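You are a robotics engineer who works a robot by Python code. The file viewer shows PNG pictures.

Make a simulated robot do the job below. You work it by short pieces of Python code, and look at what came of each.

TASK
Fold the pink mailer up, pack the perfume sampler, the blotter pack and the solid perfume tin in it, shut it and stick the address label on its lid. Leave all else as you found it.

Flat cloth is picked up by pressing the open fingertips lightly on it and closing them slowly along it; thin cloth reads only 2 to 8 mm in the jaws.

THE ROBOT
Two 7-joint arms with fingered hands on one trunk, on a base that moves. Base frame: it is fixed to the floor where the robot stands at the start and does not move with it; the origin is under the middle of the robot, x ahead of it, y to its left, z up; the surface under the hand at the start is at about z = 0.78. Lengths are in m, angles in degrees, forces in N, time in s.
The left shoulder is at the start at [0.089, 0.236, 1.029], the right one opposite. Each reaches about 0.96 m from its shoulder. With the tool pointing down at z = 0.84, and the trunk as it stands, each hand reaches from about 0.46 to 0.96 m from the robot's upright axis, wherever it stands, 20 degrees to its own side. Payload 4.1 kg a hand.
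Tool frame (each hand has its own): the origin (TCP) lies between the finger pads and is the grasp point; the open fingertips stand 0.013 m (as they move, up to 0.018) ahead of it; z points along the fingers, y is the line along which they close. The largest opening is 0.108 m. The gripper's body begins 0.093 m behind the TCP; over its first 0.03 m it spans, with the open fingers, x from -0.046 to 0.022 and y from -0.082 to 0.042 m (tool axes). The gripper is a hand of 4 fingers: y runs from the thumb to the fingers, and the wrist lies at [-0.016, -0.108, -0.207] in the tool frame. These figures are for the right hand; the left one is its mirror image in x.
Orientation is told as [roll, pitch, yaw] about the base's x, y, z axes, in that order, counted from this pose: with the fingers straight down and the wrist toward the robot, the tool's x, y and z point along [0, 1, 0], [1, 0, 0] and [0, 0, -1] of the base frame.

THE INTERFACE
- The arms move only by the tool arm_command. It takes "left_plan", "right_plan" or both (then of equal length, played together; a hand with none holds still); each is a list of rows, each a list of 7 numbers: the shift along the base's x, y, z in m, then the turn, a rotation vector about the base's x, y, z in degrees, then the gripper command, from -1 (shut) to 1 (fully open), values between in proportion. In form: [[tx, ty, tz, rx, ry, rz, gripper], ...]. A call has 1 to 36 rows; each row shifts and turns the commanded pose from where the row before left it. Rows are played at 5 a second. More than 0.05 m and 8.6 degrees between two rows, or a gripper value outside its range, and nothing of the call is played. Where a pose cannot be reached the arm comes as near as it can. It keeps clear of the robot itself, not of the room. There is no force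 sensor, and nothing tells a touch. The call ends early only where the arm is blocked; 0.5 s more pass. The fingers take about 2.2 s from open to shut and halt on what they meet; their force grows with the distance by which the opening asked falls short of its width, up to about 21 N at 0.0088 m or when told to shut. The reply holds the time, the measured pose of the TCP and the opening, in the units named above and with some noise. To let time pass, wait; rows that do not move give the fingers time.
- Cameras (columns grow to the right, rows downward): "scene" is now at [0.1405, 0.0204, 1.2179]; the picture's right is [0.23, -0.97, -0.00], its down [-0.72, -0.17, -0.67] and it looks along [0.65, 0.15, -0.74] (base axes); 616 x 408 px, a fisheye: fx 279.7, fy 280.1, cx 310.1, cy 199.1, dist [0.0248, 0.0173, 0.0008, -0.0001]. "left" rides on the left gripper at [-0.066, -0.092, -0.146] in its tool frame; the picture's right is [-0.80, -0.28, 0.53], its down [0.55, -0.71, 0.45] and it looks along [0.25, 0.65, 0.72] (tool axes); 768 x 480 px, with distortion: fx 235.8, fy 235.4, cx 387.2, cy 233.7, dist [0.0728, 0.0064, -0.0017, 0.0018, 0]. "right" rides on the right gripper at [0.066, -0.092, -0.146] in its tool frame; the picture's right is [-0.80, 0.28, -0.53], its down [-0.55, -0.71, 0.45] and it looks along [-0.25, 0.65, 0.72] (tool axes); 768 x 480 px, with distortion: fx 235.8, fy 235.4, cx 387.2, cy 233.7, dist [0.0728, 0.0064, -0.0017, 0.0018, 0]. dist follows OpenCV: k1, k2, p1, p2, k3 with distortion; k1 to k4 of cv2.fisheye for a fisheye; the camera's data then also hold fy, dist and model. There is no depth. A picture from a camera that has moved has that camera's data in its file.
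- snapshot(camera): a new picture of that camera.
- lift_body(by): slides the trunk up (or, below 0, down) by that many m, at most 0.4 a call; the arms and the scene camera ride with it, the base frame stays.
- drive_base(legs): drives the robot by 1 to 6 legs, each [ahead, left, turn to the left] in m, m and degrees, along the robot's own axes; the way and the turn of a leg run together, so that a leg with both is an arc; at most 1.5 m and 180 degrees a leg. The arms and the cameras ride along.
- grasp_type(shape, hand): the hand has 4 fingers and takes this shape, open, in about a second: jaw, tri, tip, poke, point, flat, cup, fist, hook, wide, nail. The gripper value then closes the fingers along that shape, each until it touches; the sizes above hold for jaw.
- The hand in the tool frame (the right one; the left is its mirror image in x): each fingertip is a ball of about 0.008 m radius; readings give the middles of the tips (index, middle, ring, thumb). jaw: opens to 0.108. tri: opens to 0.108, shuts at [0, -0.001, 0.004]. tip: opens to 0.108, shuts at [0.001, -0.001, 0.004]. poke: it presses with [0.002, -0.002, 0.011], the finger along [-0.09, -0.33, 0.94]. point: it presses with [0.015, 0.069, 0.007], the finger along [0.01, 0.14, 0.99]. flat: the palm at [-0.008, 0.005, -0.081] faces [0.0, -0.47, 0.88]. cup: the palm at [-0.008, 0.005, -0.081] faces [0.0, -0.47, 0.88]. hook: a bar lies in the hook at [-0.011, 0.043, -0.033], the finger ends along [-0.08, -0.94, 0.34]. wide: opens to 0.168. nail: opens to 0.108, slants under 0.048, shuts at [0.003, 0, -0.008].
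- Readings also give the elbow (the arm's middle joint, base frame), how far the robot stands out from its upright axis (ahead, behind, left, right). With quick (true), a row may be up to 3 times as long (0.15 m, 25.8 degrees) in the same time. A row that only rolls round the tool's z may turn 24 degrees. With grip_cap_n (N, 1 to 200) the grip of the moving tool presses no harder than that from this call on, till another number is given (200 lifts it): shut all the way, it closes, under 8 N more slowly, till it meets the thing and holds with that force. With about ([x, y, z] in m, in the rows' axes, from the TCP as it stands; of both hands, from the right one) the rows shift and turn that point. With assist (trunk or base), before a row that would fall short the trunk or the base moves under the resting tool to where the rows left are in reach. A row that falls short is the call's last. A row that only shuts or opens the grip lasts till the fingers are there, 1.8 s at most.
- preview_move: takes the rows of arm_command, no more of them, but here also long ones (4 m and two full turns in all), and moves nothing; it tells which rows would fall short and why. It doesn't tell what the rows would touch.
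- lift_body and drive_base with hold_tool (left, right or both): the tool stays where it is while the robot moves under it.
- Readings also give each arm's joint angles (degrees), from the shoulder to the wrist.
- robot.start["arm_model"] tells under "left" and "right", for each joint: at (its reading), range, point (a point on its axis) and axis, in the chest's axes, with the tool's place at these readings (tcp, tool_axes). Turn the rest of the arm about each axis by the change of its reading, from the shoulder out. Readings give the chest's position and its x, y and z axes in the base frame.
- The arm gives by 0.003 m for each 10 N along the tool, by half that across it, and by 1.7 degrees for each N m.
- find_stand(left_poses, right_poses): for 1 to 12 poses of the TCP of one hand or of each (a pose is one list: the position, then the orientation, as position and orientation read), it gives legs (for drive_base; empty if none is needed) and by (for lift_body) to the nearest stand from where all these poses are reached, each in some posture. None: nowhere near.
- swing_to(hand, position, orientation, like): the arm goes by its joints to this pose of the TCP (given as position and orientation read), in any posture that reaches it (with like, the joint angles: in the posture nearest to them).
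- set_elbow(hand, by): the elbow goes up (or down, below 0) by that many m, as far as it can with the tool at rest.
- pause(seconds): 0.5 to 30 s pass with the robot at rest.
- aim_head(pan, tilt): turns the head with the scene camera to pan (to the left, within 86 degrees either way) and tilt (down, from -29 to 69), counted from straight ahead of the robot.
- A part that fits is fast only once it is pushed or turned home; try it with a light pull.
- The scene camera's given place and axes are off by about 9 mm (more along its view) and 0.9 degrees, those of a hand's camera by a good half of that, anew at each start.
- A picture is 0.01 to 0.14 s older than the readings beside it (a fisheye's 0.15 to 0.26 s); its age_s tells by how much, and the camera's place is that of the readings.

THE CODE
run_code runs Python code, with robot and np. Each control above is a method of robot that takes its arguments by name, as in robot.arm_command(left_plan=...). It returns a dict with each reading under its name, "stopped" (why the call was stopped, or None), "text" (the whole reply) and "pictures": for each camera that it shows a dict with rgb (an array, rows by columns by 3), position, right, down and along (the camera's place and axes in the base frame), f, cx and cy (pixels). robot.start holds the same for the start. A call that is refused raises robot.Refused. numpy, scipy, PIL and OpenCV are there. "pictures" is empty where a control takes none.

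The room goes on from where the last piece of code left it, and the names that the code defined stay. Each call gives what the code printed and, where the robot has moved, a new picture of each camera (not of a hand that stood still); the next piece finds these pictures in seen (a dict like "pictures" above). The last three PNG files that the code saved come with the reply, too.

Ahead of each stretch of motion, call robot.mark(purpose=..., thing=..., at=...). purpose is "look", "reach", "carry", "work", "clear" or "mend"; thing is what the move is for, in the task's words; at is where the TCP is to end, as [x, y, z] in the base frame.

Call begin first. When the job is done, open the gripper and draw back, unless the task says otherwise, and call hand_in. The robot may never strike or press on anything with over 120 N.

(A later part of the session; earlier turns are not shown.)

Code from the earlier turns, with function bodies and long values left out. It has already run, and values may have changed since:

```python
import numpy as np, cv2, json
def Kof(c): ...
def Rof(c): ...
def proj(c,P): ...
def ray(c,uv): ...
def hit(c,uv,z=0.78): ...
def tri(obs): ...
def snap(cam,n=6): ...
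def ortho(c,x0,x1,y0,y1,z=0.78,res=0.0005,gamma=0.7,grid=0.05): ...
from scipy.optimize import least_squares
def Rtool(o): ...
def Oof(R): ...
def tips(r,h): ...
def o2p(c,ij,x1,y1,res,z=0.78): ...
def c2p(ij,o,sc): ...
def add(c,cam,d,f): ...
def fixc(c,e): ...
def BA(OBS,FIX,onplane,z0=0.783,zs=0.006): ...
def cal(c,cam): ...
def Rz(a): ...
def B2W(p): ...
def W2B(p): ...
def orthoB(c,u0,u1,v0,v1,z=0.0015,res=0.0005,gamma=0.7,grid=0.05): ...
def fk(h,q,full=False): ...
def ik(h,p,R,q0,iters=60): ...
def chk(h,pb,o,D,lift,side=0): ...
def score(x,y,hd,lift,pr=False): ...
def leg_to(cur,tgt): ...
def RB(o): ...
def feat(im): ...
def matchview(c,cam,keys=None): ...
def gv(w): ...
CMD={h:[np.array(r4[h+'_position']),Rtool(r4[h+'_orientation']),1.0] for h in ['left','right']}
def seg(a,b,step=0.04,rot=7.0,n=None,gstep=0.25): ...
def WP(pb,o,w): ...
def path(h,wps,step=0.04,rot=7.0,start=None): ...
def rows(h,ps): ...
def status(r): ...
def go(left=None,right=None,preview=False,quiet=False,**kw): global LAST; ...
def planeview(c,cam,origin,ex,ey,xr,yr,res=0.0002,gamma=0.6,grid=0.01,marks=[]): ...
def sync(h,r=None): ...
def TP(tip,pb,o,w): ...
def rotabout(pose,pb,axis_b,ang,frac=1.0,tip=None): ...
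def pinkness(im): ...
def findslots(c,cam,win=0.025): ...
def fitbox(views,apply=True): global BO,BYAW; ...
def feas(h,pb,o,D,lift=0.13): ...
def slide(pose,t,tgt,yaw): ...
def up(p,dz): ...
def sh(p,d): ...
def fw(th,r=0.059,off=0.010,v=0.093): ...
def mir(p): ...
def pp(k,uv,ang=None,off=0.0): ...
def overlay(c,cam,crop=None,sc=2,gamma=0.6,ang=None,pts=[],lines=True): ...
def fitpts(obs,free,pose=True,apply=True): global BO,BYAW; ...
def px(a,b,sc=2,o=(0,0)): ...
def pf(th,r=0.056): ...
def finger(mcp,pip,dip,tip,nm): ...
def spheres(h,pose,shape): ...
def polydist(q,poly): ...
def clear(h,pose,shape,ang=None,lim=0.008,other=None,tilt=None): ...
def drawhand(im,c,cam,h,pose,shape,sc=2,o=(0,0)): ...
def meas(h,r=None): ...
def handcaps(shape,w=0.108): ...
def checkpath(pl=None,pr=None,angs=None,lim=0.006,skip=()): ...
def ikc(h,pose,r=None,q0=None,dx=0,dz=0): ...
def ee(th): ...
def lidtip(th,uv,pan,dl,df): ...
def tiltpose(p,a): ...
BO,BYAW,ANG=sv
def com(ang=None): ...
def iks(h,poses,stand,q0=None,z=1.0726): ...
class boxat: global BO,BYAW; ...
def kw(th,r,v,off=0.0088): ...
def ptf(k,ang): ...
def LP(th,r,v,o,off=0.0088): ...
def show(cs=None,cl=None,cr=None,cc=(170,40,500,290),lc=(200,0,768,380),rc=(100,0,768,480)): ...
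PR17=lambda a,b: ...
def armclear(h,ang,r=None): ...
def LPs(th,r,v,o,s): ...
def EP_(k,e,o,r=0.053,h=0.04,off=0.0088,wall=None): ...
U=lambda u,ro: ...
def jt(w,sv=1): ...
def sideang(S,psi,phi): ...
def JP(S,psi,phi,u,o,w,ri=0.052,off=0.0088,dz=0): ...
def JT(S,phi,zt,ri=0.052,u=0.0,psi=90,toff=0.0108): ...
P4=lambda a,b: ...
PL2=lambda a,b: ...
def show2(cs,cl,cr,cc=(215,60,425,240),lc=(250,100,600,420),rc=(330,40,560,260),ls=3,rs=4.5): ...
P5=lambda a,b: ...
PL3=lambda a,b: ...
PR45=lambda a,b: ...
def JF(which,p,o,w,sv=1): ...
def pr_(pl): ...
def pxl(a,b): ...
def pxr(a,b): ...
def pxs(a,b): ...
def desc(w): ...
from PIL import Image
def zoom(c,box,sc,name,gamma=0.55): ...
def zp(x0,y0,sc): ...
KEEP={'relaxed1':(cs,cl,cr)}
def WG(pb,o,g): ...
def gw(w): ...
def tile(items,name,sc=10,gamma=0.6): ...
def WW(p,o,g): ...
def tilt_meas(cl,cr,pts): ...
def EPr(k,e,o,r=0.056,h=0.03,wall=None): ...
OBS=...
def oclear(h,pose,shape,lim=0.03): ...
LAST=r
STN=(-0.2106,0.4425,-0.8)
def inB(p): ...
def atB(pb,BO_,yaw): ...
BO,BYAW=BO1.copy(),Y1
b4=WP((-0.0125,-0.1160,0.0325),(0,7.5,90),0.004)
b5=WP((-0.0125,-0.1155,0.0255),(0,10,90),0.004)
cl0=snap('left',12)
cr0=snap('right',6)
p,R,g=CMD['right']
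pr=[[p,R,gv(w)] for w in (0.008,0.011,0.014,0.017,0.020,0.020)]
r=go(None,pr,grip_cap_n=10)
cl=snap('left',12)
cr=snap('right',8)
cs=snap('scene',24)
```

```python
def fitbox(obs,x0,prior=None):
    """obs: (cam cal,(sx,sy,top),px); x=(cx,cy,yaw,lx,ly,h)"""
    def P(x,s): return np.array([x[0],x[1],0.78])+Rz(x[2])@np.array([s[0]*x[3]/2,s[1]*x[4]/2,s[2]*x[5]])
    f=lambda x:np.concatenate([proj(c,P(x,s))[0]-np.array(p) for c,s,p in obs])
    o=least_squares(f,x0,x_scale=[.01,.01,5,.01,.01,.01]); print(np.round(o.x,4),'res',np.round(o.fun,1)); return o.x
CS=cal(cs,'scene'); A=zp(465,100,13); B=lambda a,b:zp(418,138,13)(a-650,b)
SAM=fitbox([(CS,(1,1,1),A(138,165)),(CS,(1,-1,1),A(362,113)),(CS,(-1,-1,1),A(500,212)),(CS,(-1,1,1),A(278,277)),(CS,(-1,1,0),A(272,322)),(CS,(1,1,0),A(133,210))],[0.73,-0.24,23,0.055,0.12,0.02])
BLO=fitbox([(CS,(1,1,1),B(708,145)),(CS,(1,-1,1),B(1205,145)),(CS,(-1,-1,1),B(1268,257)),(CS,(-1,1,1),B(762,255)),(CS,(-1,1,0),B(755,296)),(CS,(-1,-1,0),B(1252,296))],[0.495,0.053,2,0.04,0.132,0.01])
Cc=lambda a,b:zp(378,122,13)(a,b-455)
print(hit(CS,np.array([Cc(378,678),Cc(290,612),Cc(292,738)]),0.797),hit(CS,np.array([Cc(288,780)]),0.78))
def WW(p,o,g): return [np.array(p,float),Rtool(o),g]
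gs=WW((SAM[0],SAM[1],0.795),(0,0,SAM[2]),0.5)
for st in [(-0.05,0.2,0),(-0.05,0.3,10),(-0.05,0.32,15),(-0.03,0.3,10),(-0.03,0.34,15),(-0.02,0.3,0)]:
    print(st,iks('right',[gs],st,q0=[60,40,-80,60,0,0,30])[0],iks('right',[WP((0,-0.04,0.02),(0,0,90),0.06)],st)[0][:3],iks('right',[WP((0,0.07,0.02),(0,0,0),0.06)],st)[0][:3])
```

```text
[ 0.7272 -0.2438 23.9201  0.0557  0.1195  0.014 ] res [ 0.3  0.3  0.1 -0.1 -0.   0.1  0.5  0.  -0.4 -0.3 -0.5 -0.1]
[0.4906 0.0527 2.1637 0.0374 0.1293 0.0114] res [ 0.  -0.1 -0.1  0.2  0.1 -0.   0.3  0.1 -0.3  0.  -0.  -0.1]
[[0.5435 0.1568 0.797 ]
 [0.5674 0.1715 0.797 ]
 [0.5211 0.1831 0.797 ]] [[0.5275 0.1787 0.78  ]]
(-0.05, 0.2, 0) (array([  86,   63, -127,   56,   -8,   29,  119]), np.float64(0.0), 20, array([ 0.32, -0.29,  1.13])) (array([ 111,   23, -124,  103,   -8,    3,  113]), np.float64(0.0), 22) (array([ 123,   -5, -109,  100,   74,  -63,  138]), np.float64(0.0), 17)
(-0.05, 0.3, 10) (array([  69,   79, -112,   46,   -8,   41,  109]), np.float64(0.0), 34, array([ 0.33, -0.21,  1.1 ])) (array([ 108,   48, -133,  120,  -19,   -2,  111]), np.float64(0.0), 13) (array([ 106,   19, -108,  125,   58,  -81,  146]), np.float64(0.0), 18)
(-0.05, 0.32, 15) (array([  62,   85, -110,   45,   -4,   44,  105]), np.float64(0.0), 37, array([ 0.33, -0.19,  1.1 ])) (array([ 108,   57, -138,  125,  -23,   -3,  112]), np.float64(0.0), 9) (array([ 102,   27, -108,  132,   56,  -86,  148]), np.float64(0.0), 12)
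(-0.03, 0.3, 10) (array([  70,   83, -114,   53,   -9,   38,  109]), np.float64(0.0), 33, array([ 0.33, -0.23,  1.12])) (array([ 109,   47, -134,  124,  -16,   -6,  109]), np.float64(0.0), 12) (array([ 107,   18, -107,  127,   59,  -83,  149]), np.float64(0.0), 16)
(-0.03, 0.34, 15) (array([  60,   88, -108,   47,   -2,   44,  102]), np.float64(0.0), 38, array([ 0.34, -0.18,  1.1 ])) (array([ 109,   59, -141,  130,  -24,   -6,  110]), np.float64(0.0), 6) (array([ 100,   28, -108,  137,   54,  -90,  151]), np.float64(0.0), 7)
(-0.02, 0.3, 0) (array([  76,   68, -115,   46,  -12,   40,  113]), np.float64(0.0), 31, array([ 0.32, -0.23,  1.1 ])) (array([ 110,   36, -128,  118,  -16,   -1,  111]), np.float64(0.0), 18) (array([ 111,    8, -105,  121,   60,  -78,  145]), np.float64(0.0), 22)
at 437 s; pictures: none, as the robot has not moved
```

```python
OBS['tin']=((0.519,0.155,0.78),(0.569,0.205,0.798)); OBS['blot']=((0.47,-0.013,0.78),(0.512,0.119,0.792))
BO=BO+[0,0.001,0]
r1=WP((-0.013,-0.1135,0.030),(0,8,90),0.036); r2=WP((-0.013,-0.1135,0.100),(0,3,90),0.044)
r3=WW((0.405,0.17,0.915),(0,0,68),gv(0.06)); r4=WW((0.50,0.02,0.935),(0,0,28),gv(0.08))
pr=path('right',[r1+[dict(n=2)],r2+[dict(step=0.028)],r3,r4],step=0.04,rot=7.5)
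l1=WP((-0.005,0.034,0.03),(3,0,-90),0.07); l2=WP((-0.010,0.04,0.105),(2,-3,-87),0.07); l3=WW((0.385,0.53,0.935),(0,-12,-68),gv(0.07)); l4=WW((0.37,0.63,0.96),(0,-25,-45),gv(0.07))
pl=path('left',[l1+[dict(n=2)],l2+[dict(step=0.028)],l3,l4],step=0.035,rot=7)
print(len(pl),len(pr)); checkpath(pl,pr,lim=0.008)
print([oclear('right',p,'jaw') for p in pr])
print(iks('left',[l4],(-0.05,0.22,0)),iks('left',[l4],STN))
go(pl,pr,preview=True);
```

```text
13 15
0 L {'base:i3': 6, 'base:t2': 6, 'base:m3': 7, 'TABLE:i3': 7, 'TABLE:t2': 8} R {'oR:t2': 7}
[{}, {}, {}, {}, {}, {}, {}, {}, {}, {}, {}, {}, {}, {}, {}]
[(array([  82,  128, -112,  126,   -4,   31,   80]), np.float64(0.0), 17, array([-0.07,  0.8 ,  1.2 ]))] [(array([  92,   90, -109,  129,    6,   -8,   89]), np.float64(0.0), 15, array([0.03, 1.01, 1.2 ]))]
15 rows; every row is in reach
left fingertips at the last pose, as now bent (base frame): [[0.392, 0.595, 0.975], [0.404, 0.609, 0.975], [0.417, 0.622, 0.978], [0.346, 0.66, 0.94]]
right fingertips at the last pose, as now bent (base frame): [[0.51, 0.035, 0.931], [0.519, 0.018, 0.931], [0.528, 0.003, 0.935], [0.483, 0.01, 0.932]]
at 437 s; pictures: scene
```

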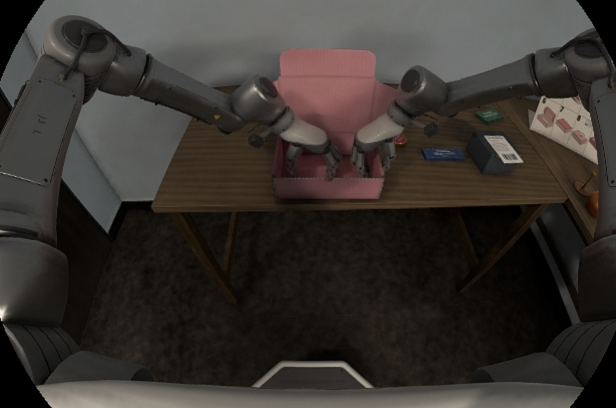

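```python
print(hit(CS,np.array([[122,210],[103,250],[85,290]],float),0.0))
print(hit(CS,np.array([[529,128],[590,158],[615,172]],float),0.785), hit(CS,np.array([[603,215]],float),0.78))
zoom(cs,(0,120,200,330),4,'a.png'); zoom(cs,(480,40,616,260),5,'b.png')
l4=WW((0.41,0.645,0.96),(0,-15,-50),gv(0.07))
print(iks('left',[l4],(-0.05,0.22,0)),iks('left',[l4],STN), clear('left',l4,'jaw',None,0.05))
```

```text
[[0.9278 1.6986 0.    ]
 [0.6142 1.7143 0.    ]
 [0.3409 1.7383 0.    ]]
[[ 0.6756 -0.4211  0.785 ]
 [ 0.5207 -0.6787  0.785 ]
 [ 0.4473 -0.7964  0.785 ]] [[ 0.2482 -0.4936  0.78  ]]
[(array([  86,  119, -106,  113,  -23,   41,  100]), np.float64(0.0), 28, array([-0.01,  0.82,  1.2 ]))] [(array([ 111,   81, -127,  110,  -18,   13,  118]), np.float64(0.0), 19, array([0.07, 0.97, 1.25]))] {}
at 437 s; pictures: a.png, b.png
```

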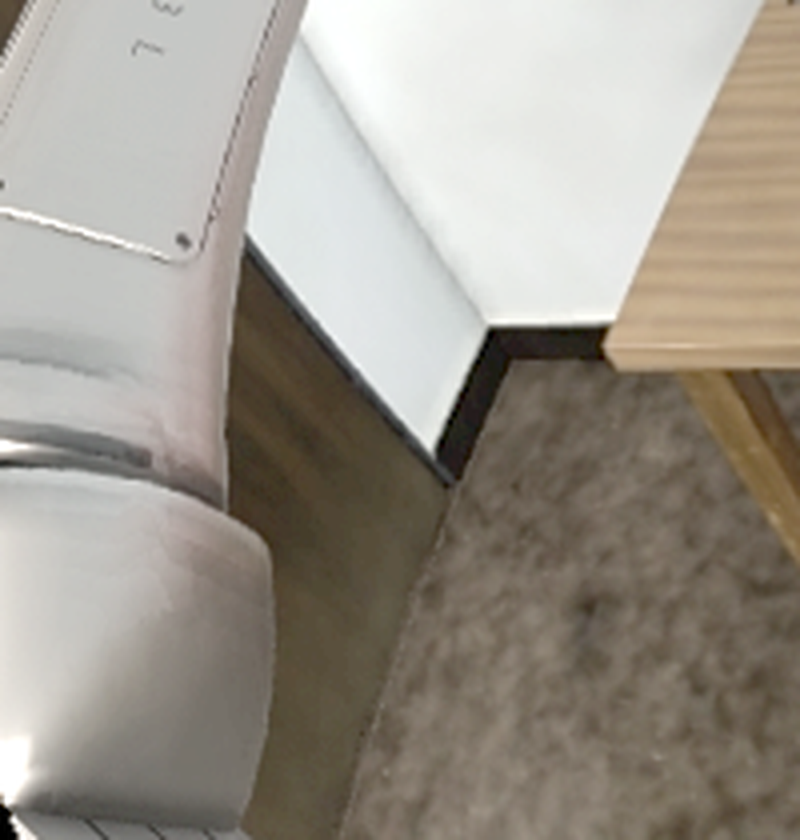

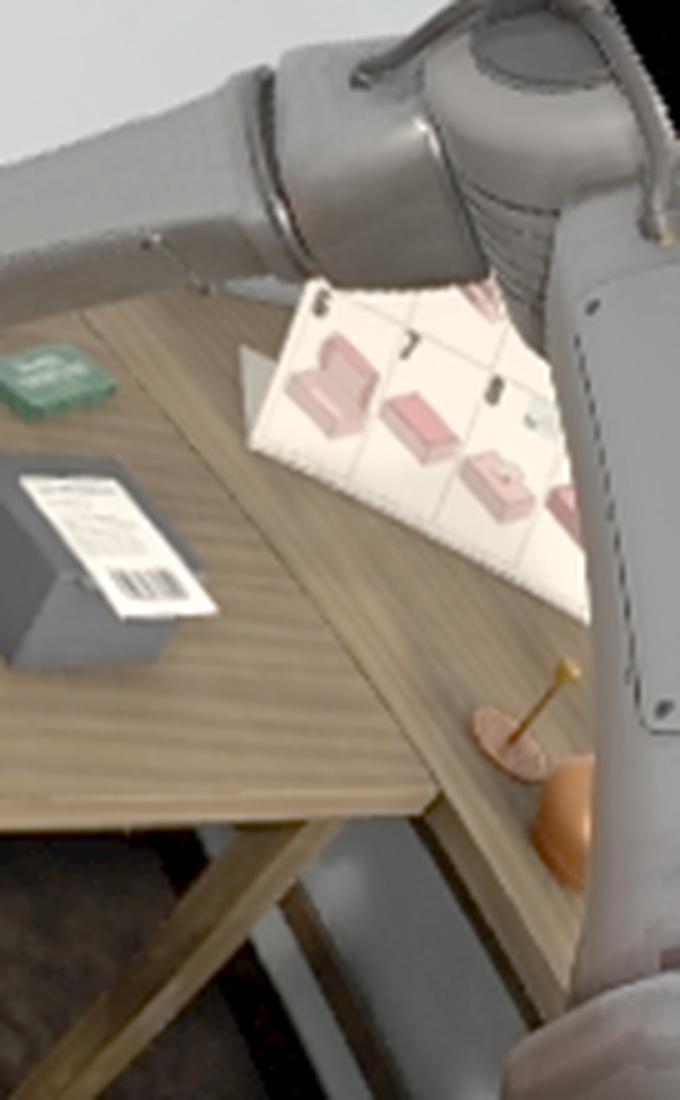

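```python
l3=WW((0.40,0.53,0.935),(0,-8,-72),gv(0.07))
pl=path('left',[l1+[dict(n=2)],l2+[dict(step=0.028)],l3,l4],step=0.035,rot=7)
checkpath(pl,pr,lim=0.008)
robot.mark(purpose='clear',thing='pink mailer',at=r4[0].tolist())
r=go(pl,pr,grip_cap_n=200)
cs=snap('scene',8); cl=snap('left',4); cr=snap('right',6)
KEEP['formed']=(cs,cl,cr)
show(cs,cl,None,cc=(220,40,550,290),lc=(100,0,668,480)); Image.fromarray(cr['rgb']).resize((1152,720)).save('c.png')
```

```text
0 L {'base:i3': 6, 'base:t2': 6, 'base:m3': 7, 'TABLE:i3': 7, 'TABLE:t2': 8} R {'oR:t2': 7}
left B [-0.0081  0.2457  0.1818] o [ -0.2 -14.7 -49.4] err mm [-0.9  0.1  1.8] deg 0.4 w 0.0689 
    idx [0.0133 0.2082 0.1887] th [-0.0311  0.2797  0.1684] tool [-0.0081, 0.0427, 0.0041] [0.0047, -0.0429, 0.0026] q [ 119   80 -138  114   -1   10  103]
right B [ 0.0875 -0.38    0.1541] o [ 0.4 -0.2 28.8] err mm [-1.7 -1.5 -0.9] deg 0.5 w 0.0813 
    idx [ 0.1253 -0.3495  0.15  ] th [ 0.0482 -0.4073  0.1509] tool [0.0085, 0.0478, 0.0043] [-0.005, -0.0476, 0.003] q [ 104   77 -126   73  -30   38  136]
at 442 s; pictures: scene, right, left, a.png, b.png, c.png
```

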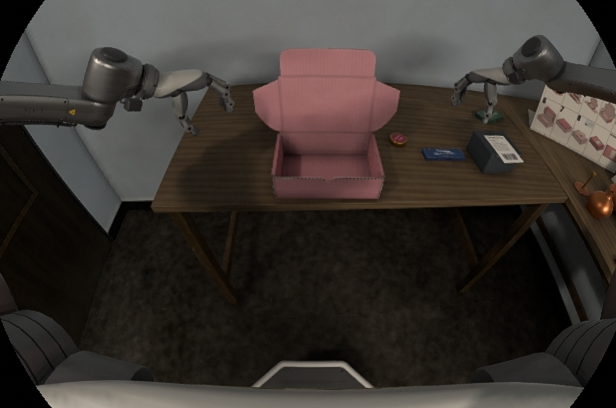

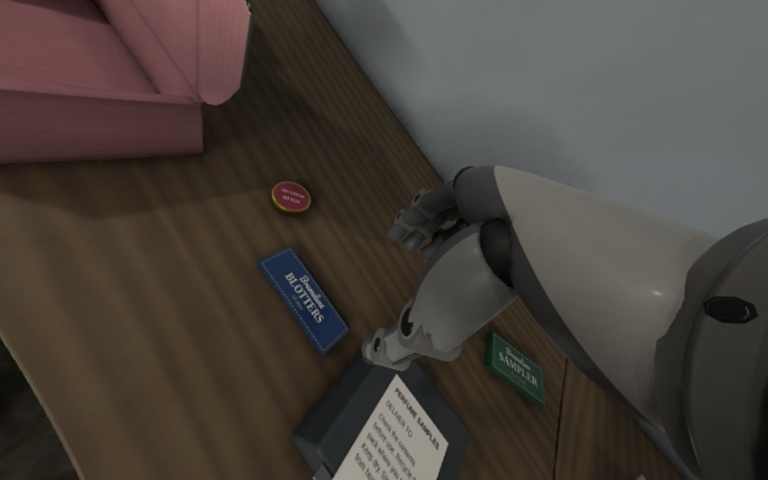

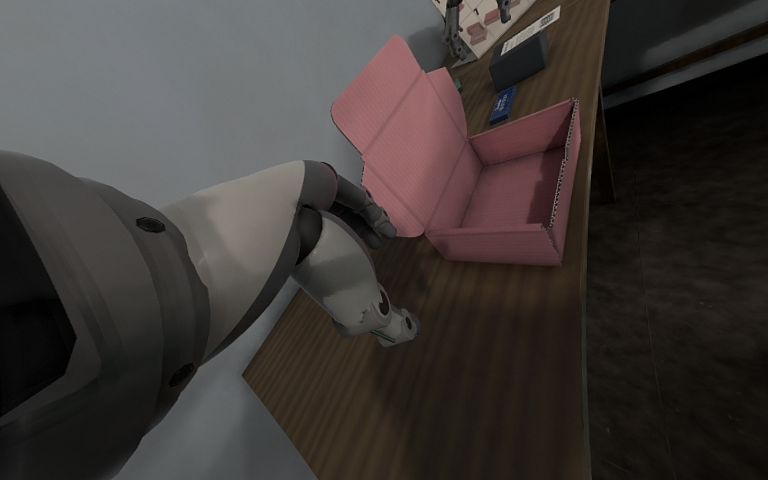

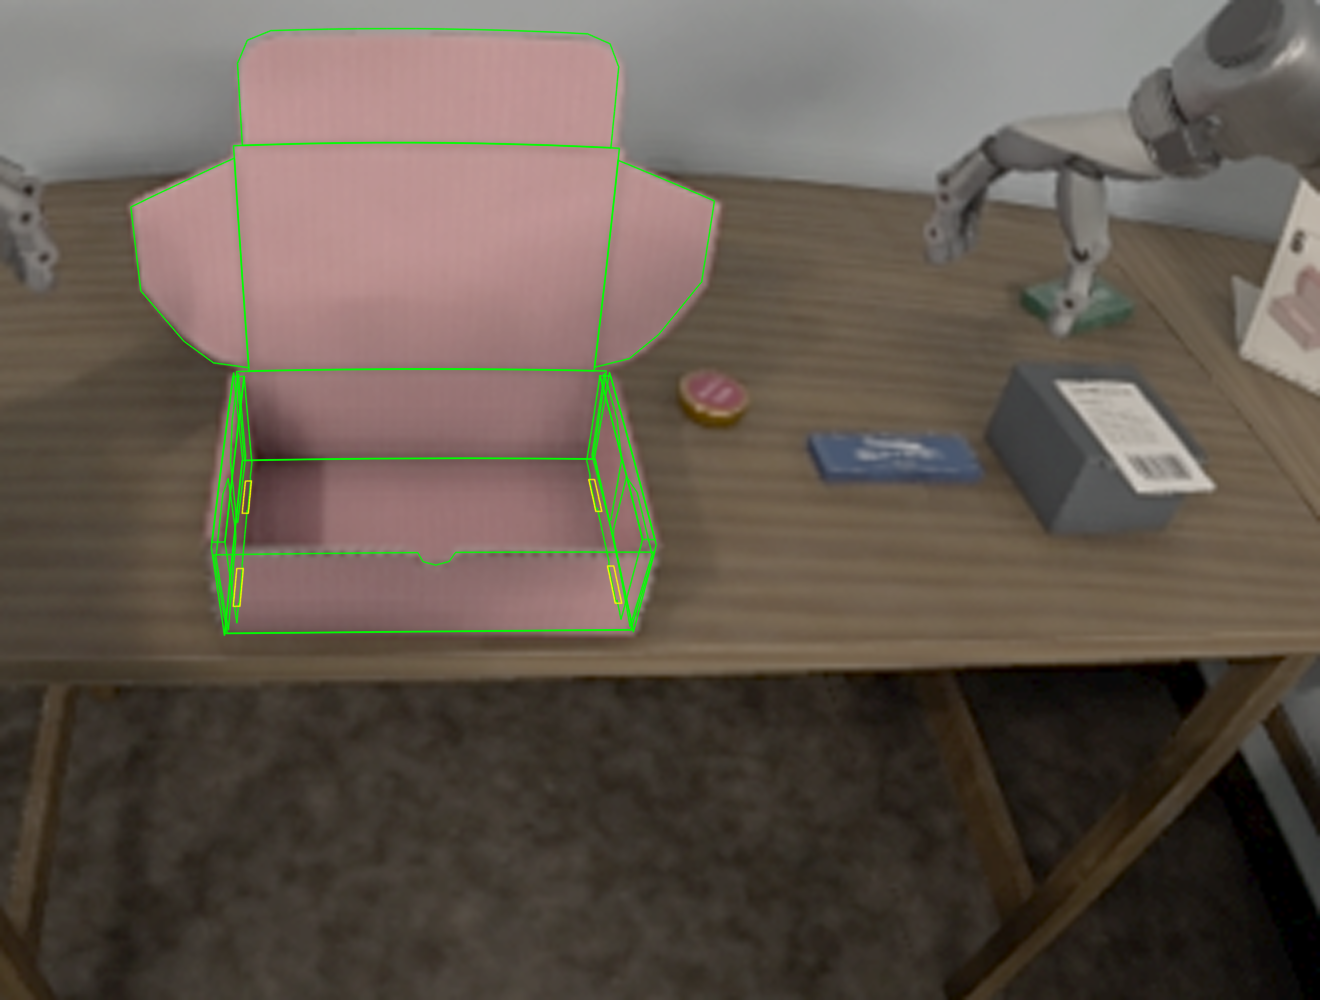

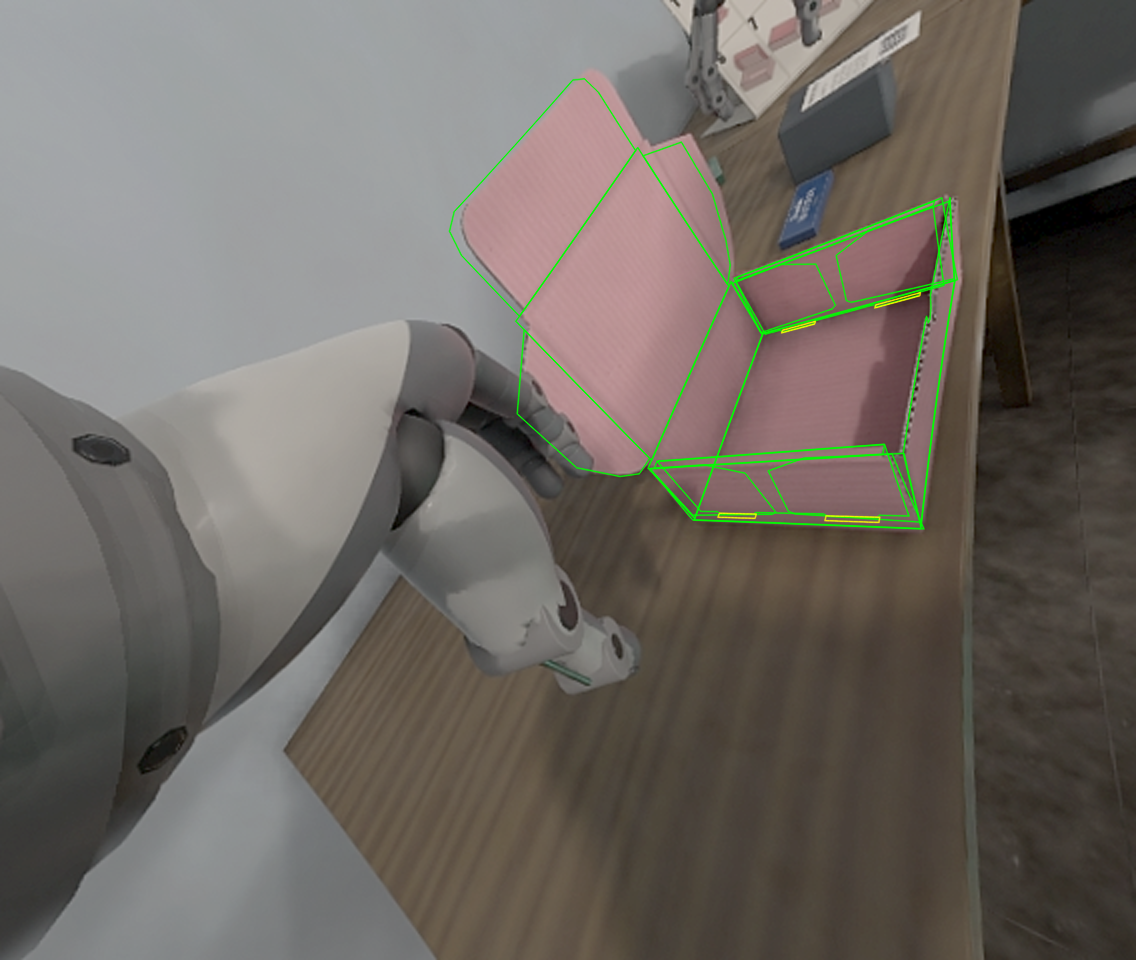

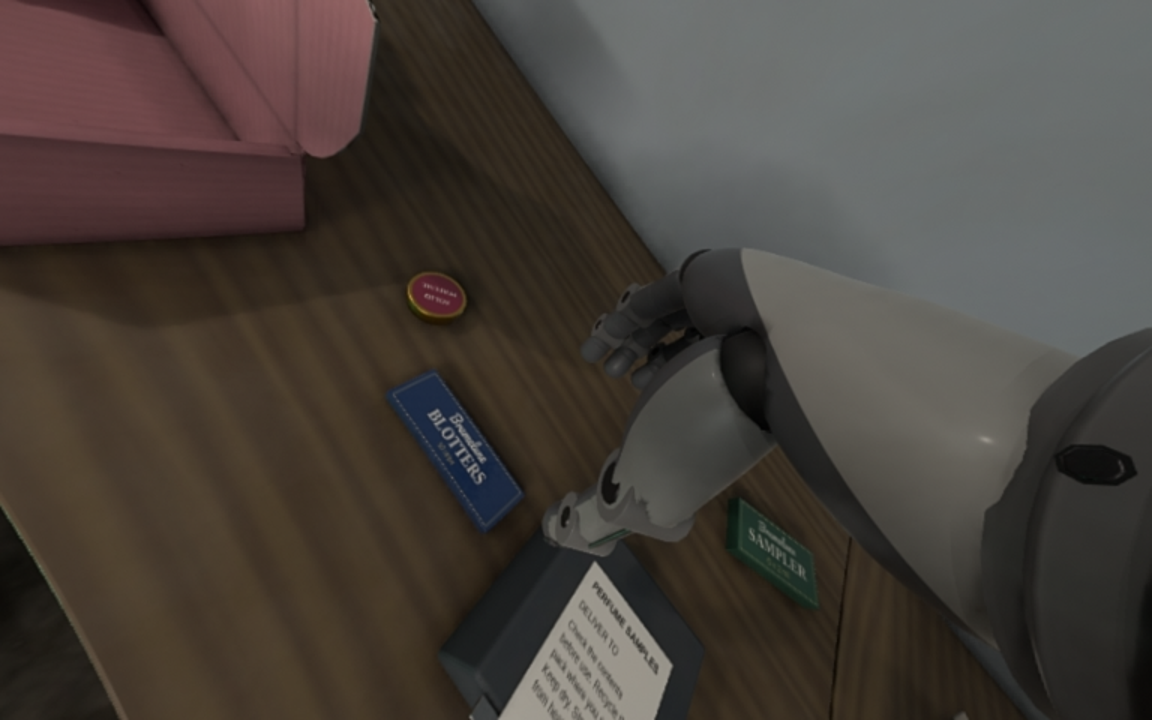

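```python
cr=snap('right',16); cs=snap('scene',16); KEEP['formed']=(cs,cl,cr)
zoom(cr,(245,170,365,365),6,'a.png',gamma=0.55)
zoom(cr,(470,320,560,415),10,'b.png',gamma=0.5)
zoom(cr,(280,335,480,480),6,'c.png',gamma=0.5)
```

```text
at 442 s; pictures: a.png, b.png, c.png
```

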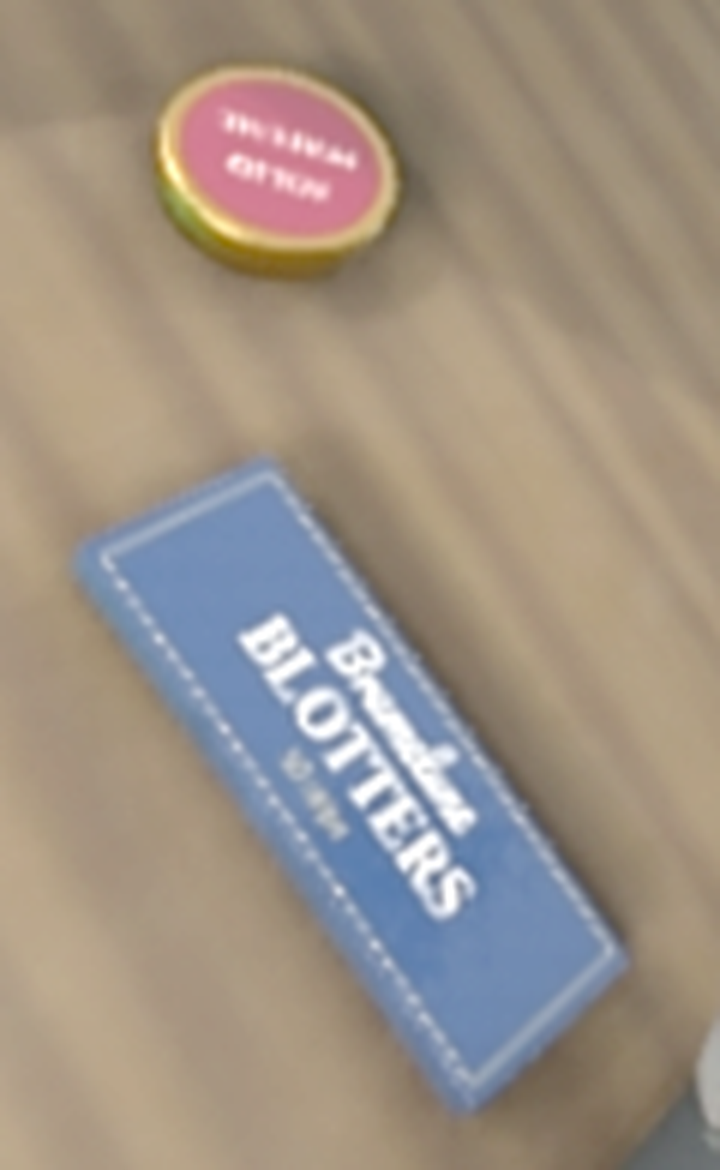

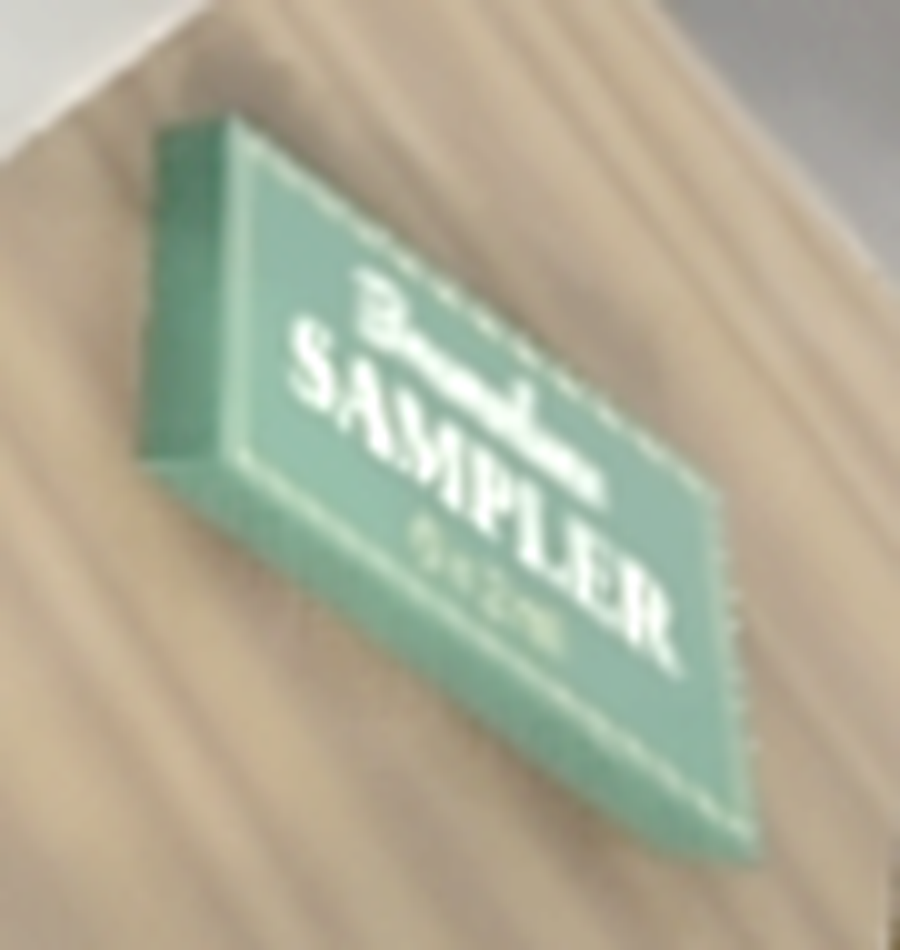

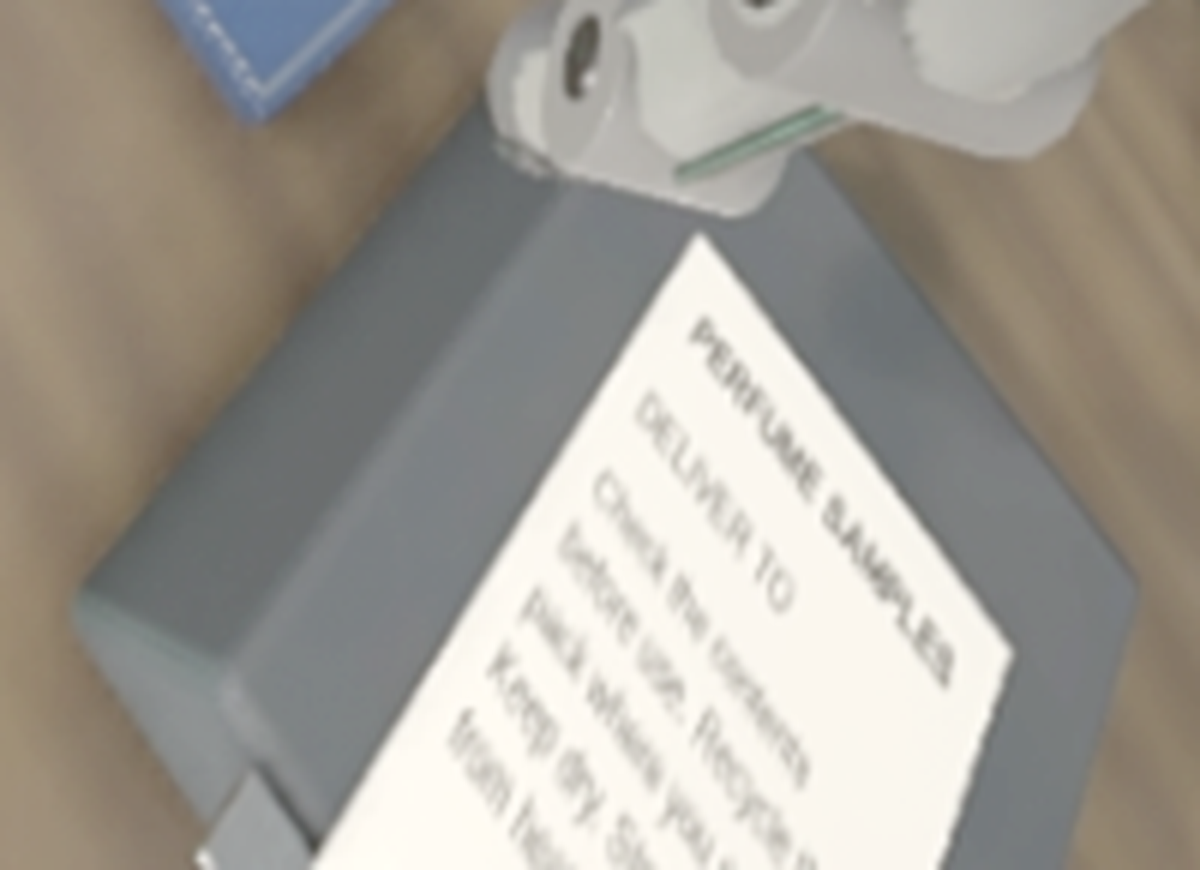

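```python
CR=cal(cr,'right'); A=zp(245,170,6); B=zp(470,320,10); C=zp(280,335,6)
SAM2=fitbox([(CR,(1,1,1),B(232,115)),(CR,(1,-1,1),B(722,492)),(CR,(-1,-1,1),B(762,862)),(CR,(-1,1,1),B(218,462)),(CR,(-1,1,0),B(138,464)),(CR,(1,1,0),B(158,130)),(CR,(-1,-1,0),B(660,858))],SAM)
BLO2=fitbox([(CR,(1,1,1),A(270,452)),(CR,(1,-1,1),A(630,958)),(CR,(-1,-1,1),A(474,1108)),(CR,(-1,1,1),A(84,545)),(CR,(-1,1,0),A(72,565)),(CR,(-1,-1,0),A(455,1112))],BLO)
for z in (0.792,0.795,0.798):
    P=hit(CR,np.array([A(157,140),A(400,185),A(262,62),A(300,256),A(190,80),A(370,235),A(360,105),A(200,215)]),z)
    o=least_squares(lambda x:np.hypot(P[:,0]-x[0],P[:,1]-x[1])-x[2],[0.54,0.18,0.025]); print(z,o.x.round(4), hit(CS,np.array([Cc(290,675)]),z).round(4))
print(hit(CR,np.array([A(285,280)]),0.78),CR['position'])
print(hit(CR,np.array([C(700,232),C(1015,652)]),0.856))
```

```text
[ 0.7223 -0.2408 22.7985  0.0569  0.1183  0.0159] res [ 0.1  0.3 -0.3 -0.2  0.   0.5  0.2 -0.2 -0.2 -0.1 -0.1 -0.   0.2 -0.2]
[0.4909 0.0542 1.8615 0.0396 0.1295 0.0114] res [ 0.1  0.3 -0.  -0.   0.1 -0.1 -0.4 -0.2  0.2  0.  -0.1  0.1]
0.792 [0.5507 0.1839 0.0265] [[0.5503 0.1749 0.792 ]]
0.795 [0.549  0.1823 0.0263] [[0.5463 0.1766 0.795 ]]
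0.798 [0.5472 0.1808 0.026 ] [[0.5424 0.1783 0.798 ]]
[[0.5393 0.16   0.78  ]] [0.3844 0.0342 1.0823]
[[ 0.4996 -0.0613  0.856 ]
 [ 0.5061 -0.1381  0.856 ]]
at 442 s; pictures: none, as the robot has not moved
```

```python
SAM=SAM2; BLO=BLO2; TIN=np.array([0.548,0.181])
robot.mark(purpose='reach',thing='perfume sampler',at=[0.66,-0.2,0.935])
r=robot.drive_base(legs=[[0.164,-0.220,0.0]],hold_tool='left'); LAST=r
print(r['stopped'],r['robot x, y, heading'],r['left_position'],r['right_position'],r['right_orientation'],r['right_elbow'],r['right_joint angles'],r['left_joint angles'])
sync('left'); sync('right')
cs=snap('scene',8); cr=snap('right',12)
zoom(cr,(300,150,560,420),4,'a.png',gamma=0.55)
```

```text
None [-0.0569, 0.2234, -0.9] [0.4068, 0.6461, 0.9623] [0.6572, -0.203, 0.9353] [0.4, -0.2, 28.2] [0.2424, -0.3071, 1.2228] [104.1, 76.4, -125.9, 72.7, -29.6, 37.6, 135.5] [127.8, 124.4, -138.1, 109.5, -40.3, 48.8, 114.9]
at 448 s; pictures: scene, right, a.png
```

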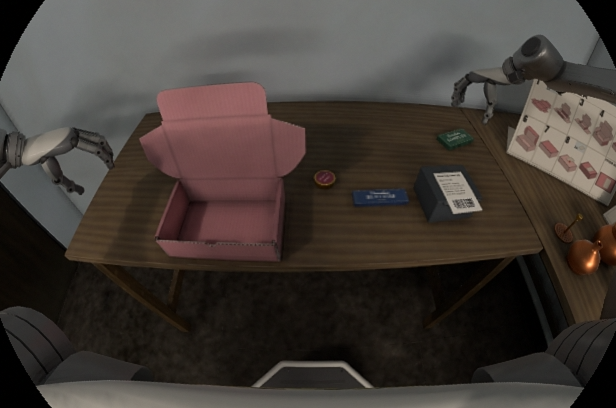

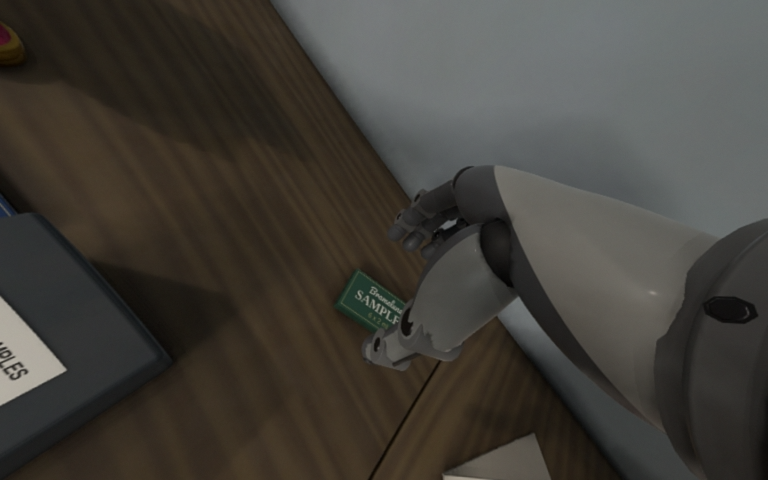

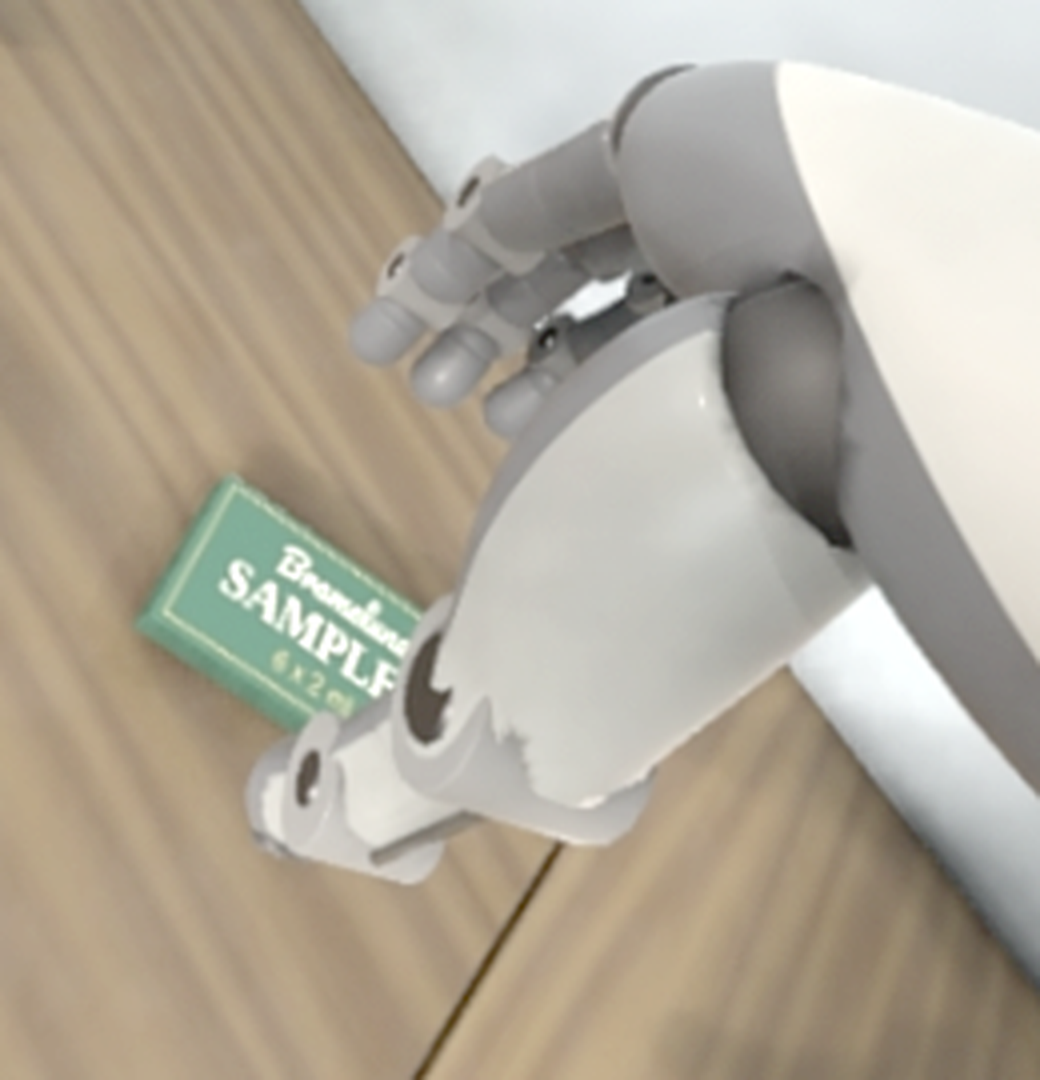

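```python
STP=tuple(r['robot x, y, heading'])
CR=cal(cr,'right'); A=zp(300,150,4)
def bc(x,s): return np.array([x[0],x[1],0.78])+Rz(x[2])@np.array([s[0]*x[3]/2,s[1]*x[4]/2,s[2]*x[5]])
print(hit(CR,np.array([A(232,474),A(152,617)]),0.796),bc(SAM,(1,1,1)),bc(SAM,(-1,1,1)))
for v in (-0.03,-0.035,-0.04,-0.045,-0.05):
    print('sampler',v,clear('right',WP((-0.002,v,0.018),(0,0,90),0.067),'jaw',None,0.015))
for v in (0.015,0.025,0.035,0.045):
    print('blotter',v,clear('right',WP((-0.002,v,0.016),(0,0,90),0.048),'jaw',None,0.015))
for v,y in ((0.078,0),(0.078,20),(0.075,-10)):
    print('tin',v,y,clear('right',WP((0.0,v,0.017),(0,0,y),0.062),'jaw',None,0.015))
Image.fromarray(overlay(cs,'scene',crop=(130,70,330,270),sc=5)).save('a.png')
```

```text
[[ 0.7284 -0.175   0.796 ]
 [ 0.675  -0.1984  0.796 ]] [ 0.7256 -0.1752  0.7959] [ 0.6731 -0.1973  0.7959]
sampler -0.03 {'base:i3': 4, 'base:t2': 4, 'base:m3': 4, 'TABLE:i3': 6, 'TABLE:t2': 6, 'TABLE:m3': 6, 'base:r3': 8, 'TABLE:r3': 10}
sampler -0.035 {'base:i3': 4, 'base:t2': 4, 'base:m3': 4, 'TABLE:i3': 6, 'TABLE:t2': 6, 'TABLE:m3': 6, 'base:r3': 8, 'TABLE:r3': 10, 'iR:t0': 11, 'sR:t0': 12}
sampler -0.04 {'base:i3': 4, 'base:t2': 4, 'base:m3': 4, 'iR:t0': 6, 'TABLE:i3': 6, 'TABLE:t2': 6, 'TABLE:m3': 6, 'sR:t0': 7, 'base:r3': 8, 'TABLE:r3': 10, 'sR:t1': 11, 'iR:t1': 11, 'eFR:t0': 13, 'eKR:t0': 13, 'oR:t0': 13}
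sampler -0.045 {'iR:t0': 1, 'sR:t0': 2, 'base:i3': 4, 'base:t2': 4, 'base:m3': 4, 'iR:t1': 6, 'TABLE:i3': 6, 'TABLE:t2': 6, 'TABLE:m3': 6, 'sR:t1': 7, 'base:r3': 8, 'eKR:t0': 8, 'oR:t0': 8, 'eFR:t0': 9, 'iR:t2': 10, 'TABLE:r3': 10, 'eKR:t1': 12, 'eFR:t1': 13, 'oR:t1': 13}
sampler -0.05 {'iR:t0': -4, 'sR:t0': -3, 'iR:t1': 1, 'sR:t1': 2, 'oR:t0': 3, 'base:i3': 4, 'base:t2': 4, 'base:m3': 4, 'eKR:t0': 4, 'eFR:t0': 5, 'iR:t2': 5, 'TABLE:i3': 6, 'TABLE:t2': 6, 'TABLE:m3': 6, 'eKR:t1': 7, 'base:r3': 8, 'eFR:t1': 8, 'oR:t1': 8, 'eKR:t2': 10, 'TABLE:r3': 10, 'eFR:t2': 12, 'oR:t2': 12}
blotter 0.015 {'base:i3': 2, 'base:t2': 2, 'base:m3': 2, 'TABLE:i3': 4, 'TABLE:t2': 4, 'TABLE:m3': 4, 'base:r3': 6, 'TABLE:r3': 8}
blotter 0.025 {'base:i3': 2, 'base:t2': 2, 'base:m3': 2, 'TABLE:i3': 4, 'TABLE:t2': 4, 'TABLE:m3': 4, 'base:r3': 6, 'TABLE:r3': 8}
blotter 0.035 {'base:i3': 2, 'base:t2': 2, 'base:m3': 2, 'TABLE:i3': 4, 'TABLE:t2': 4, 'TABLE:m3': 4, 'base:r3': 6, 'TABLE:r3': 8}
blotter 0.045 {'base:i3': 2, 'base:t2': 2, 'base:m3': 2, 'TABLE:i3': 4, 'TABLE:t2': 4, 'TABLE:m3': 4, 'base:r3': 6, 'TABLE:r3': 8}
tin 0.078 0 {'base:i3': 3, 'base:t2': 3, 'base:m3': 3, 'TABLE:i3': 5, 'TABLE:t2': 5, 'TABLE:m3': 5, 'base:r3': 7, 'TABLE:r3': 9, 'sL:i1': 13, 'iL:i1': 13, 'iL:i2': 15}
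tin 0.078 20 {'sL:i1': 0, 'iL:i1': 0, 'iL:i2': 2, 'base:i3': 3, 'base:t2': 3, 'base:m3': 3, 'iL:i3': 3, 'eKL:i1': 5, 'TABLE:i3': 5, 'TABLE:t2': 5, 'TABLE:m3': 5, 'eKL:i2': 6, 'base:r3': 7, 'oL:i1': 7, 'eKL:i3': 8, 'oL:i2': 9, 'TABLE:r3': 9, 'oL:i3': 10, 'sL:i2': 13}
tin 0.075 -10 {'base:i3': 3, 'base:t2': 3, 'base:m3': 3, 'TABLE:i3': 5, 'TABLE:t2': 5, 'TABLE:m3': 5, 'base:r3': 7, 'TABLE:r3': 9}
at 448 s; pictures: a.png
```

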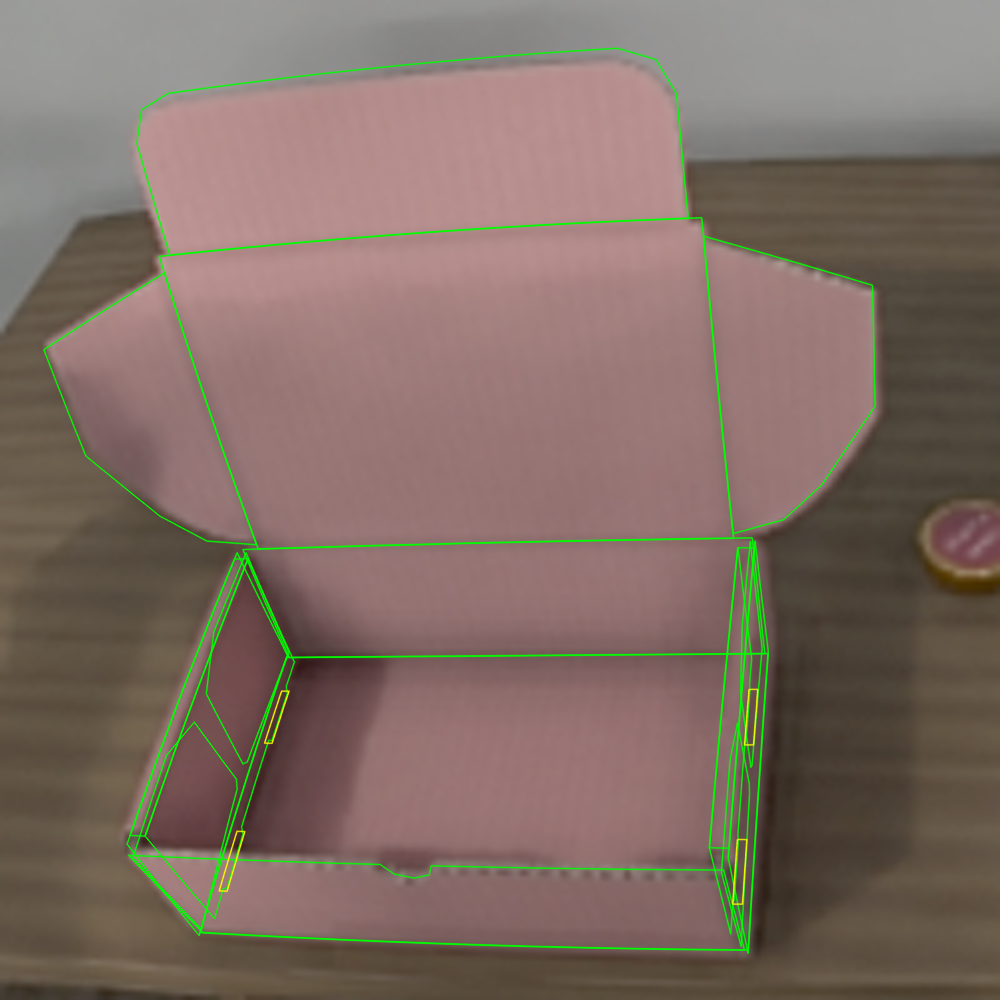

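```python
SAM[0]+=0.002; SAM[1]-=0.0005
o=(0,0,SAM[2]); Rg=Rtool(o); c=np.array([SAM[0],SAM[1],0])+Rg[:,0]*0.004
g1=WW(c+[-0.004,0.002,0.865],o,gv(0.08)); g2=WW(c+[0,0,0.812],o,gv(0.08)); g3=WW(c+[0,0,0.7950],o,gv(0.078)); g4=[g3[0],g3[1],gv(0.045)]
pr=path('right',[g1+[dict(n=3)],g2+[dict(n=2)],g3+[dict(n=2)]])
go(None,pr,preview=True)
robot.mark(purpose='reach',thing='perfume sampler',at=g3[0].tolist())
r=go(None,pr,quiet=True); print(r['right_position'],r['right_orientation'],r['stopped'],tips(r,'right').round(4))
cr=snap('right',6); 
im=overlay(cr,'right',crop=(250,130,560,420),sc=3.5,lines=False,pts=[W2B(bc(SAM,s)) for s in [(1,1,1),(-1,1,1),(-1,-1,1),(1,-1,1),(-1,1,0)]]); Image.fromarray(im).save('a.png')
```

```text
7 rows; every row is in reach
right fingertips at the last pose, as now bent (base frame): [[0.764, -0.212, 0.79], [0.771, -0.229, 0.79], [0.778, -0.246, 0.794], [0.681, -0.262, 0.791]]
[0.7232, -0.2378, 0.7949] [0.0, 0.2, 22.8] None [[ 0.7619 -0.2121  0.7907]
 [ 0.7694 -0.2279  0.7908]
 [ 0.7775 -0.2455  0.7947]
 [ 0.6823 -0.2607  0.7921]]
at 450 s; pictures: scene, right, a.png
```

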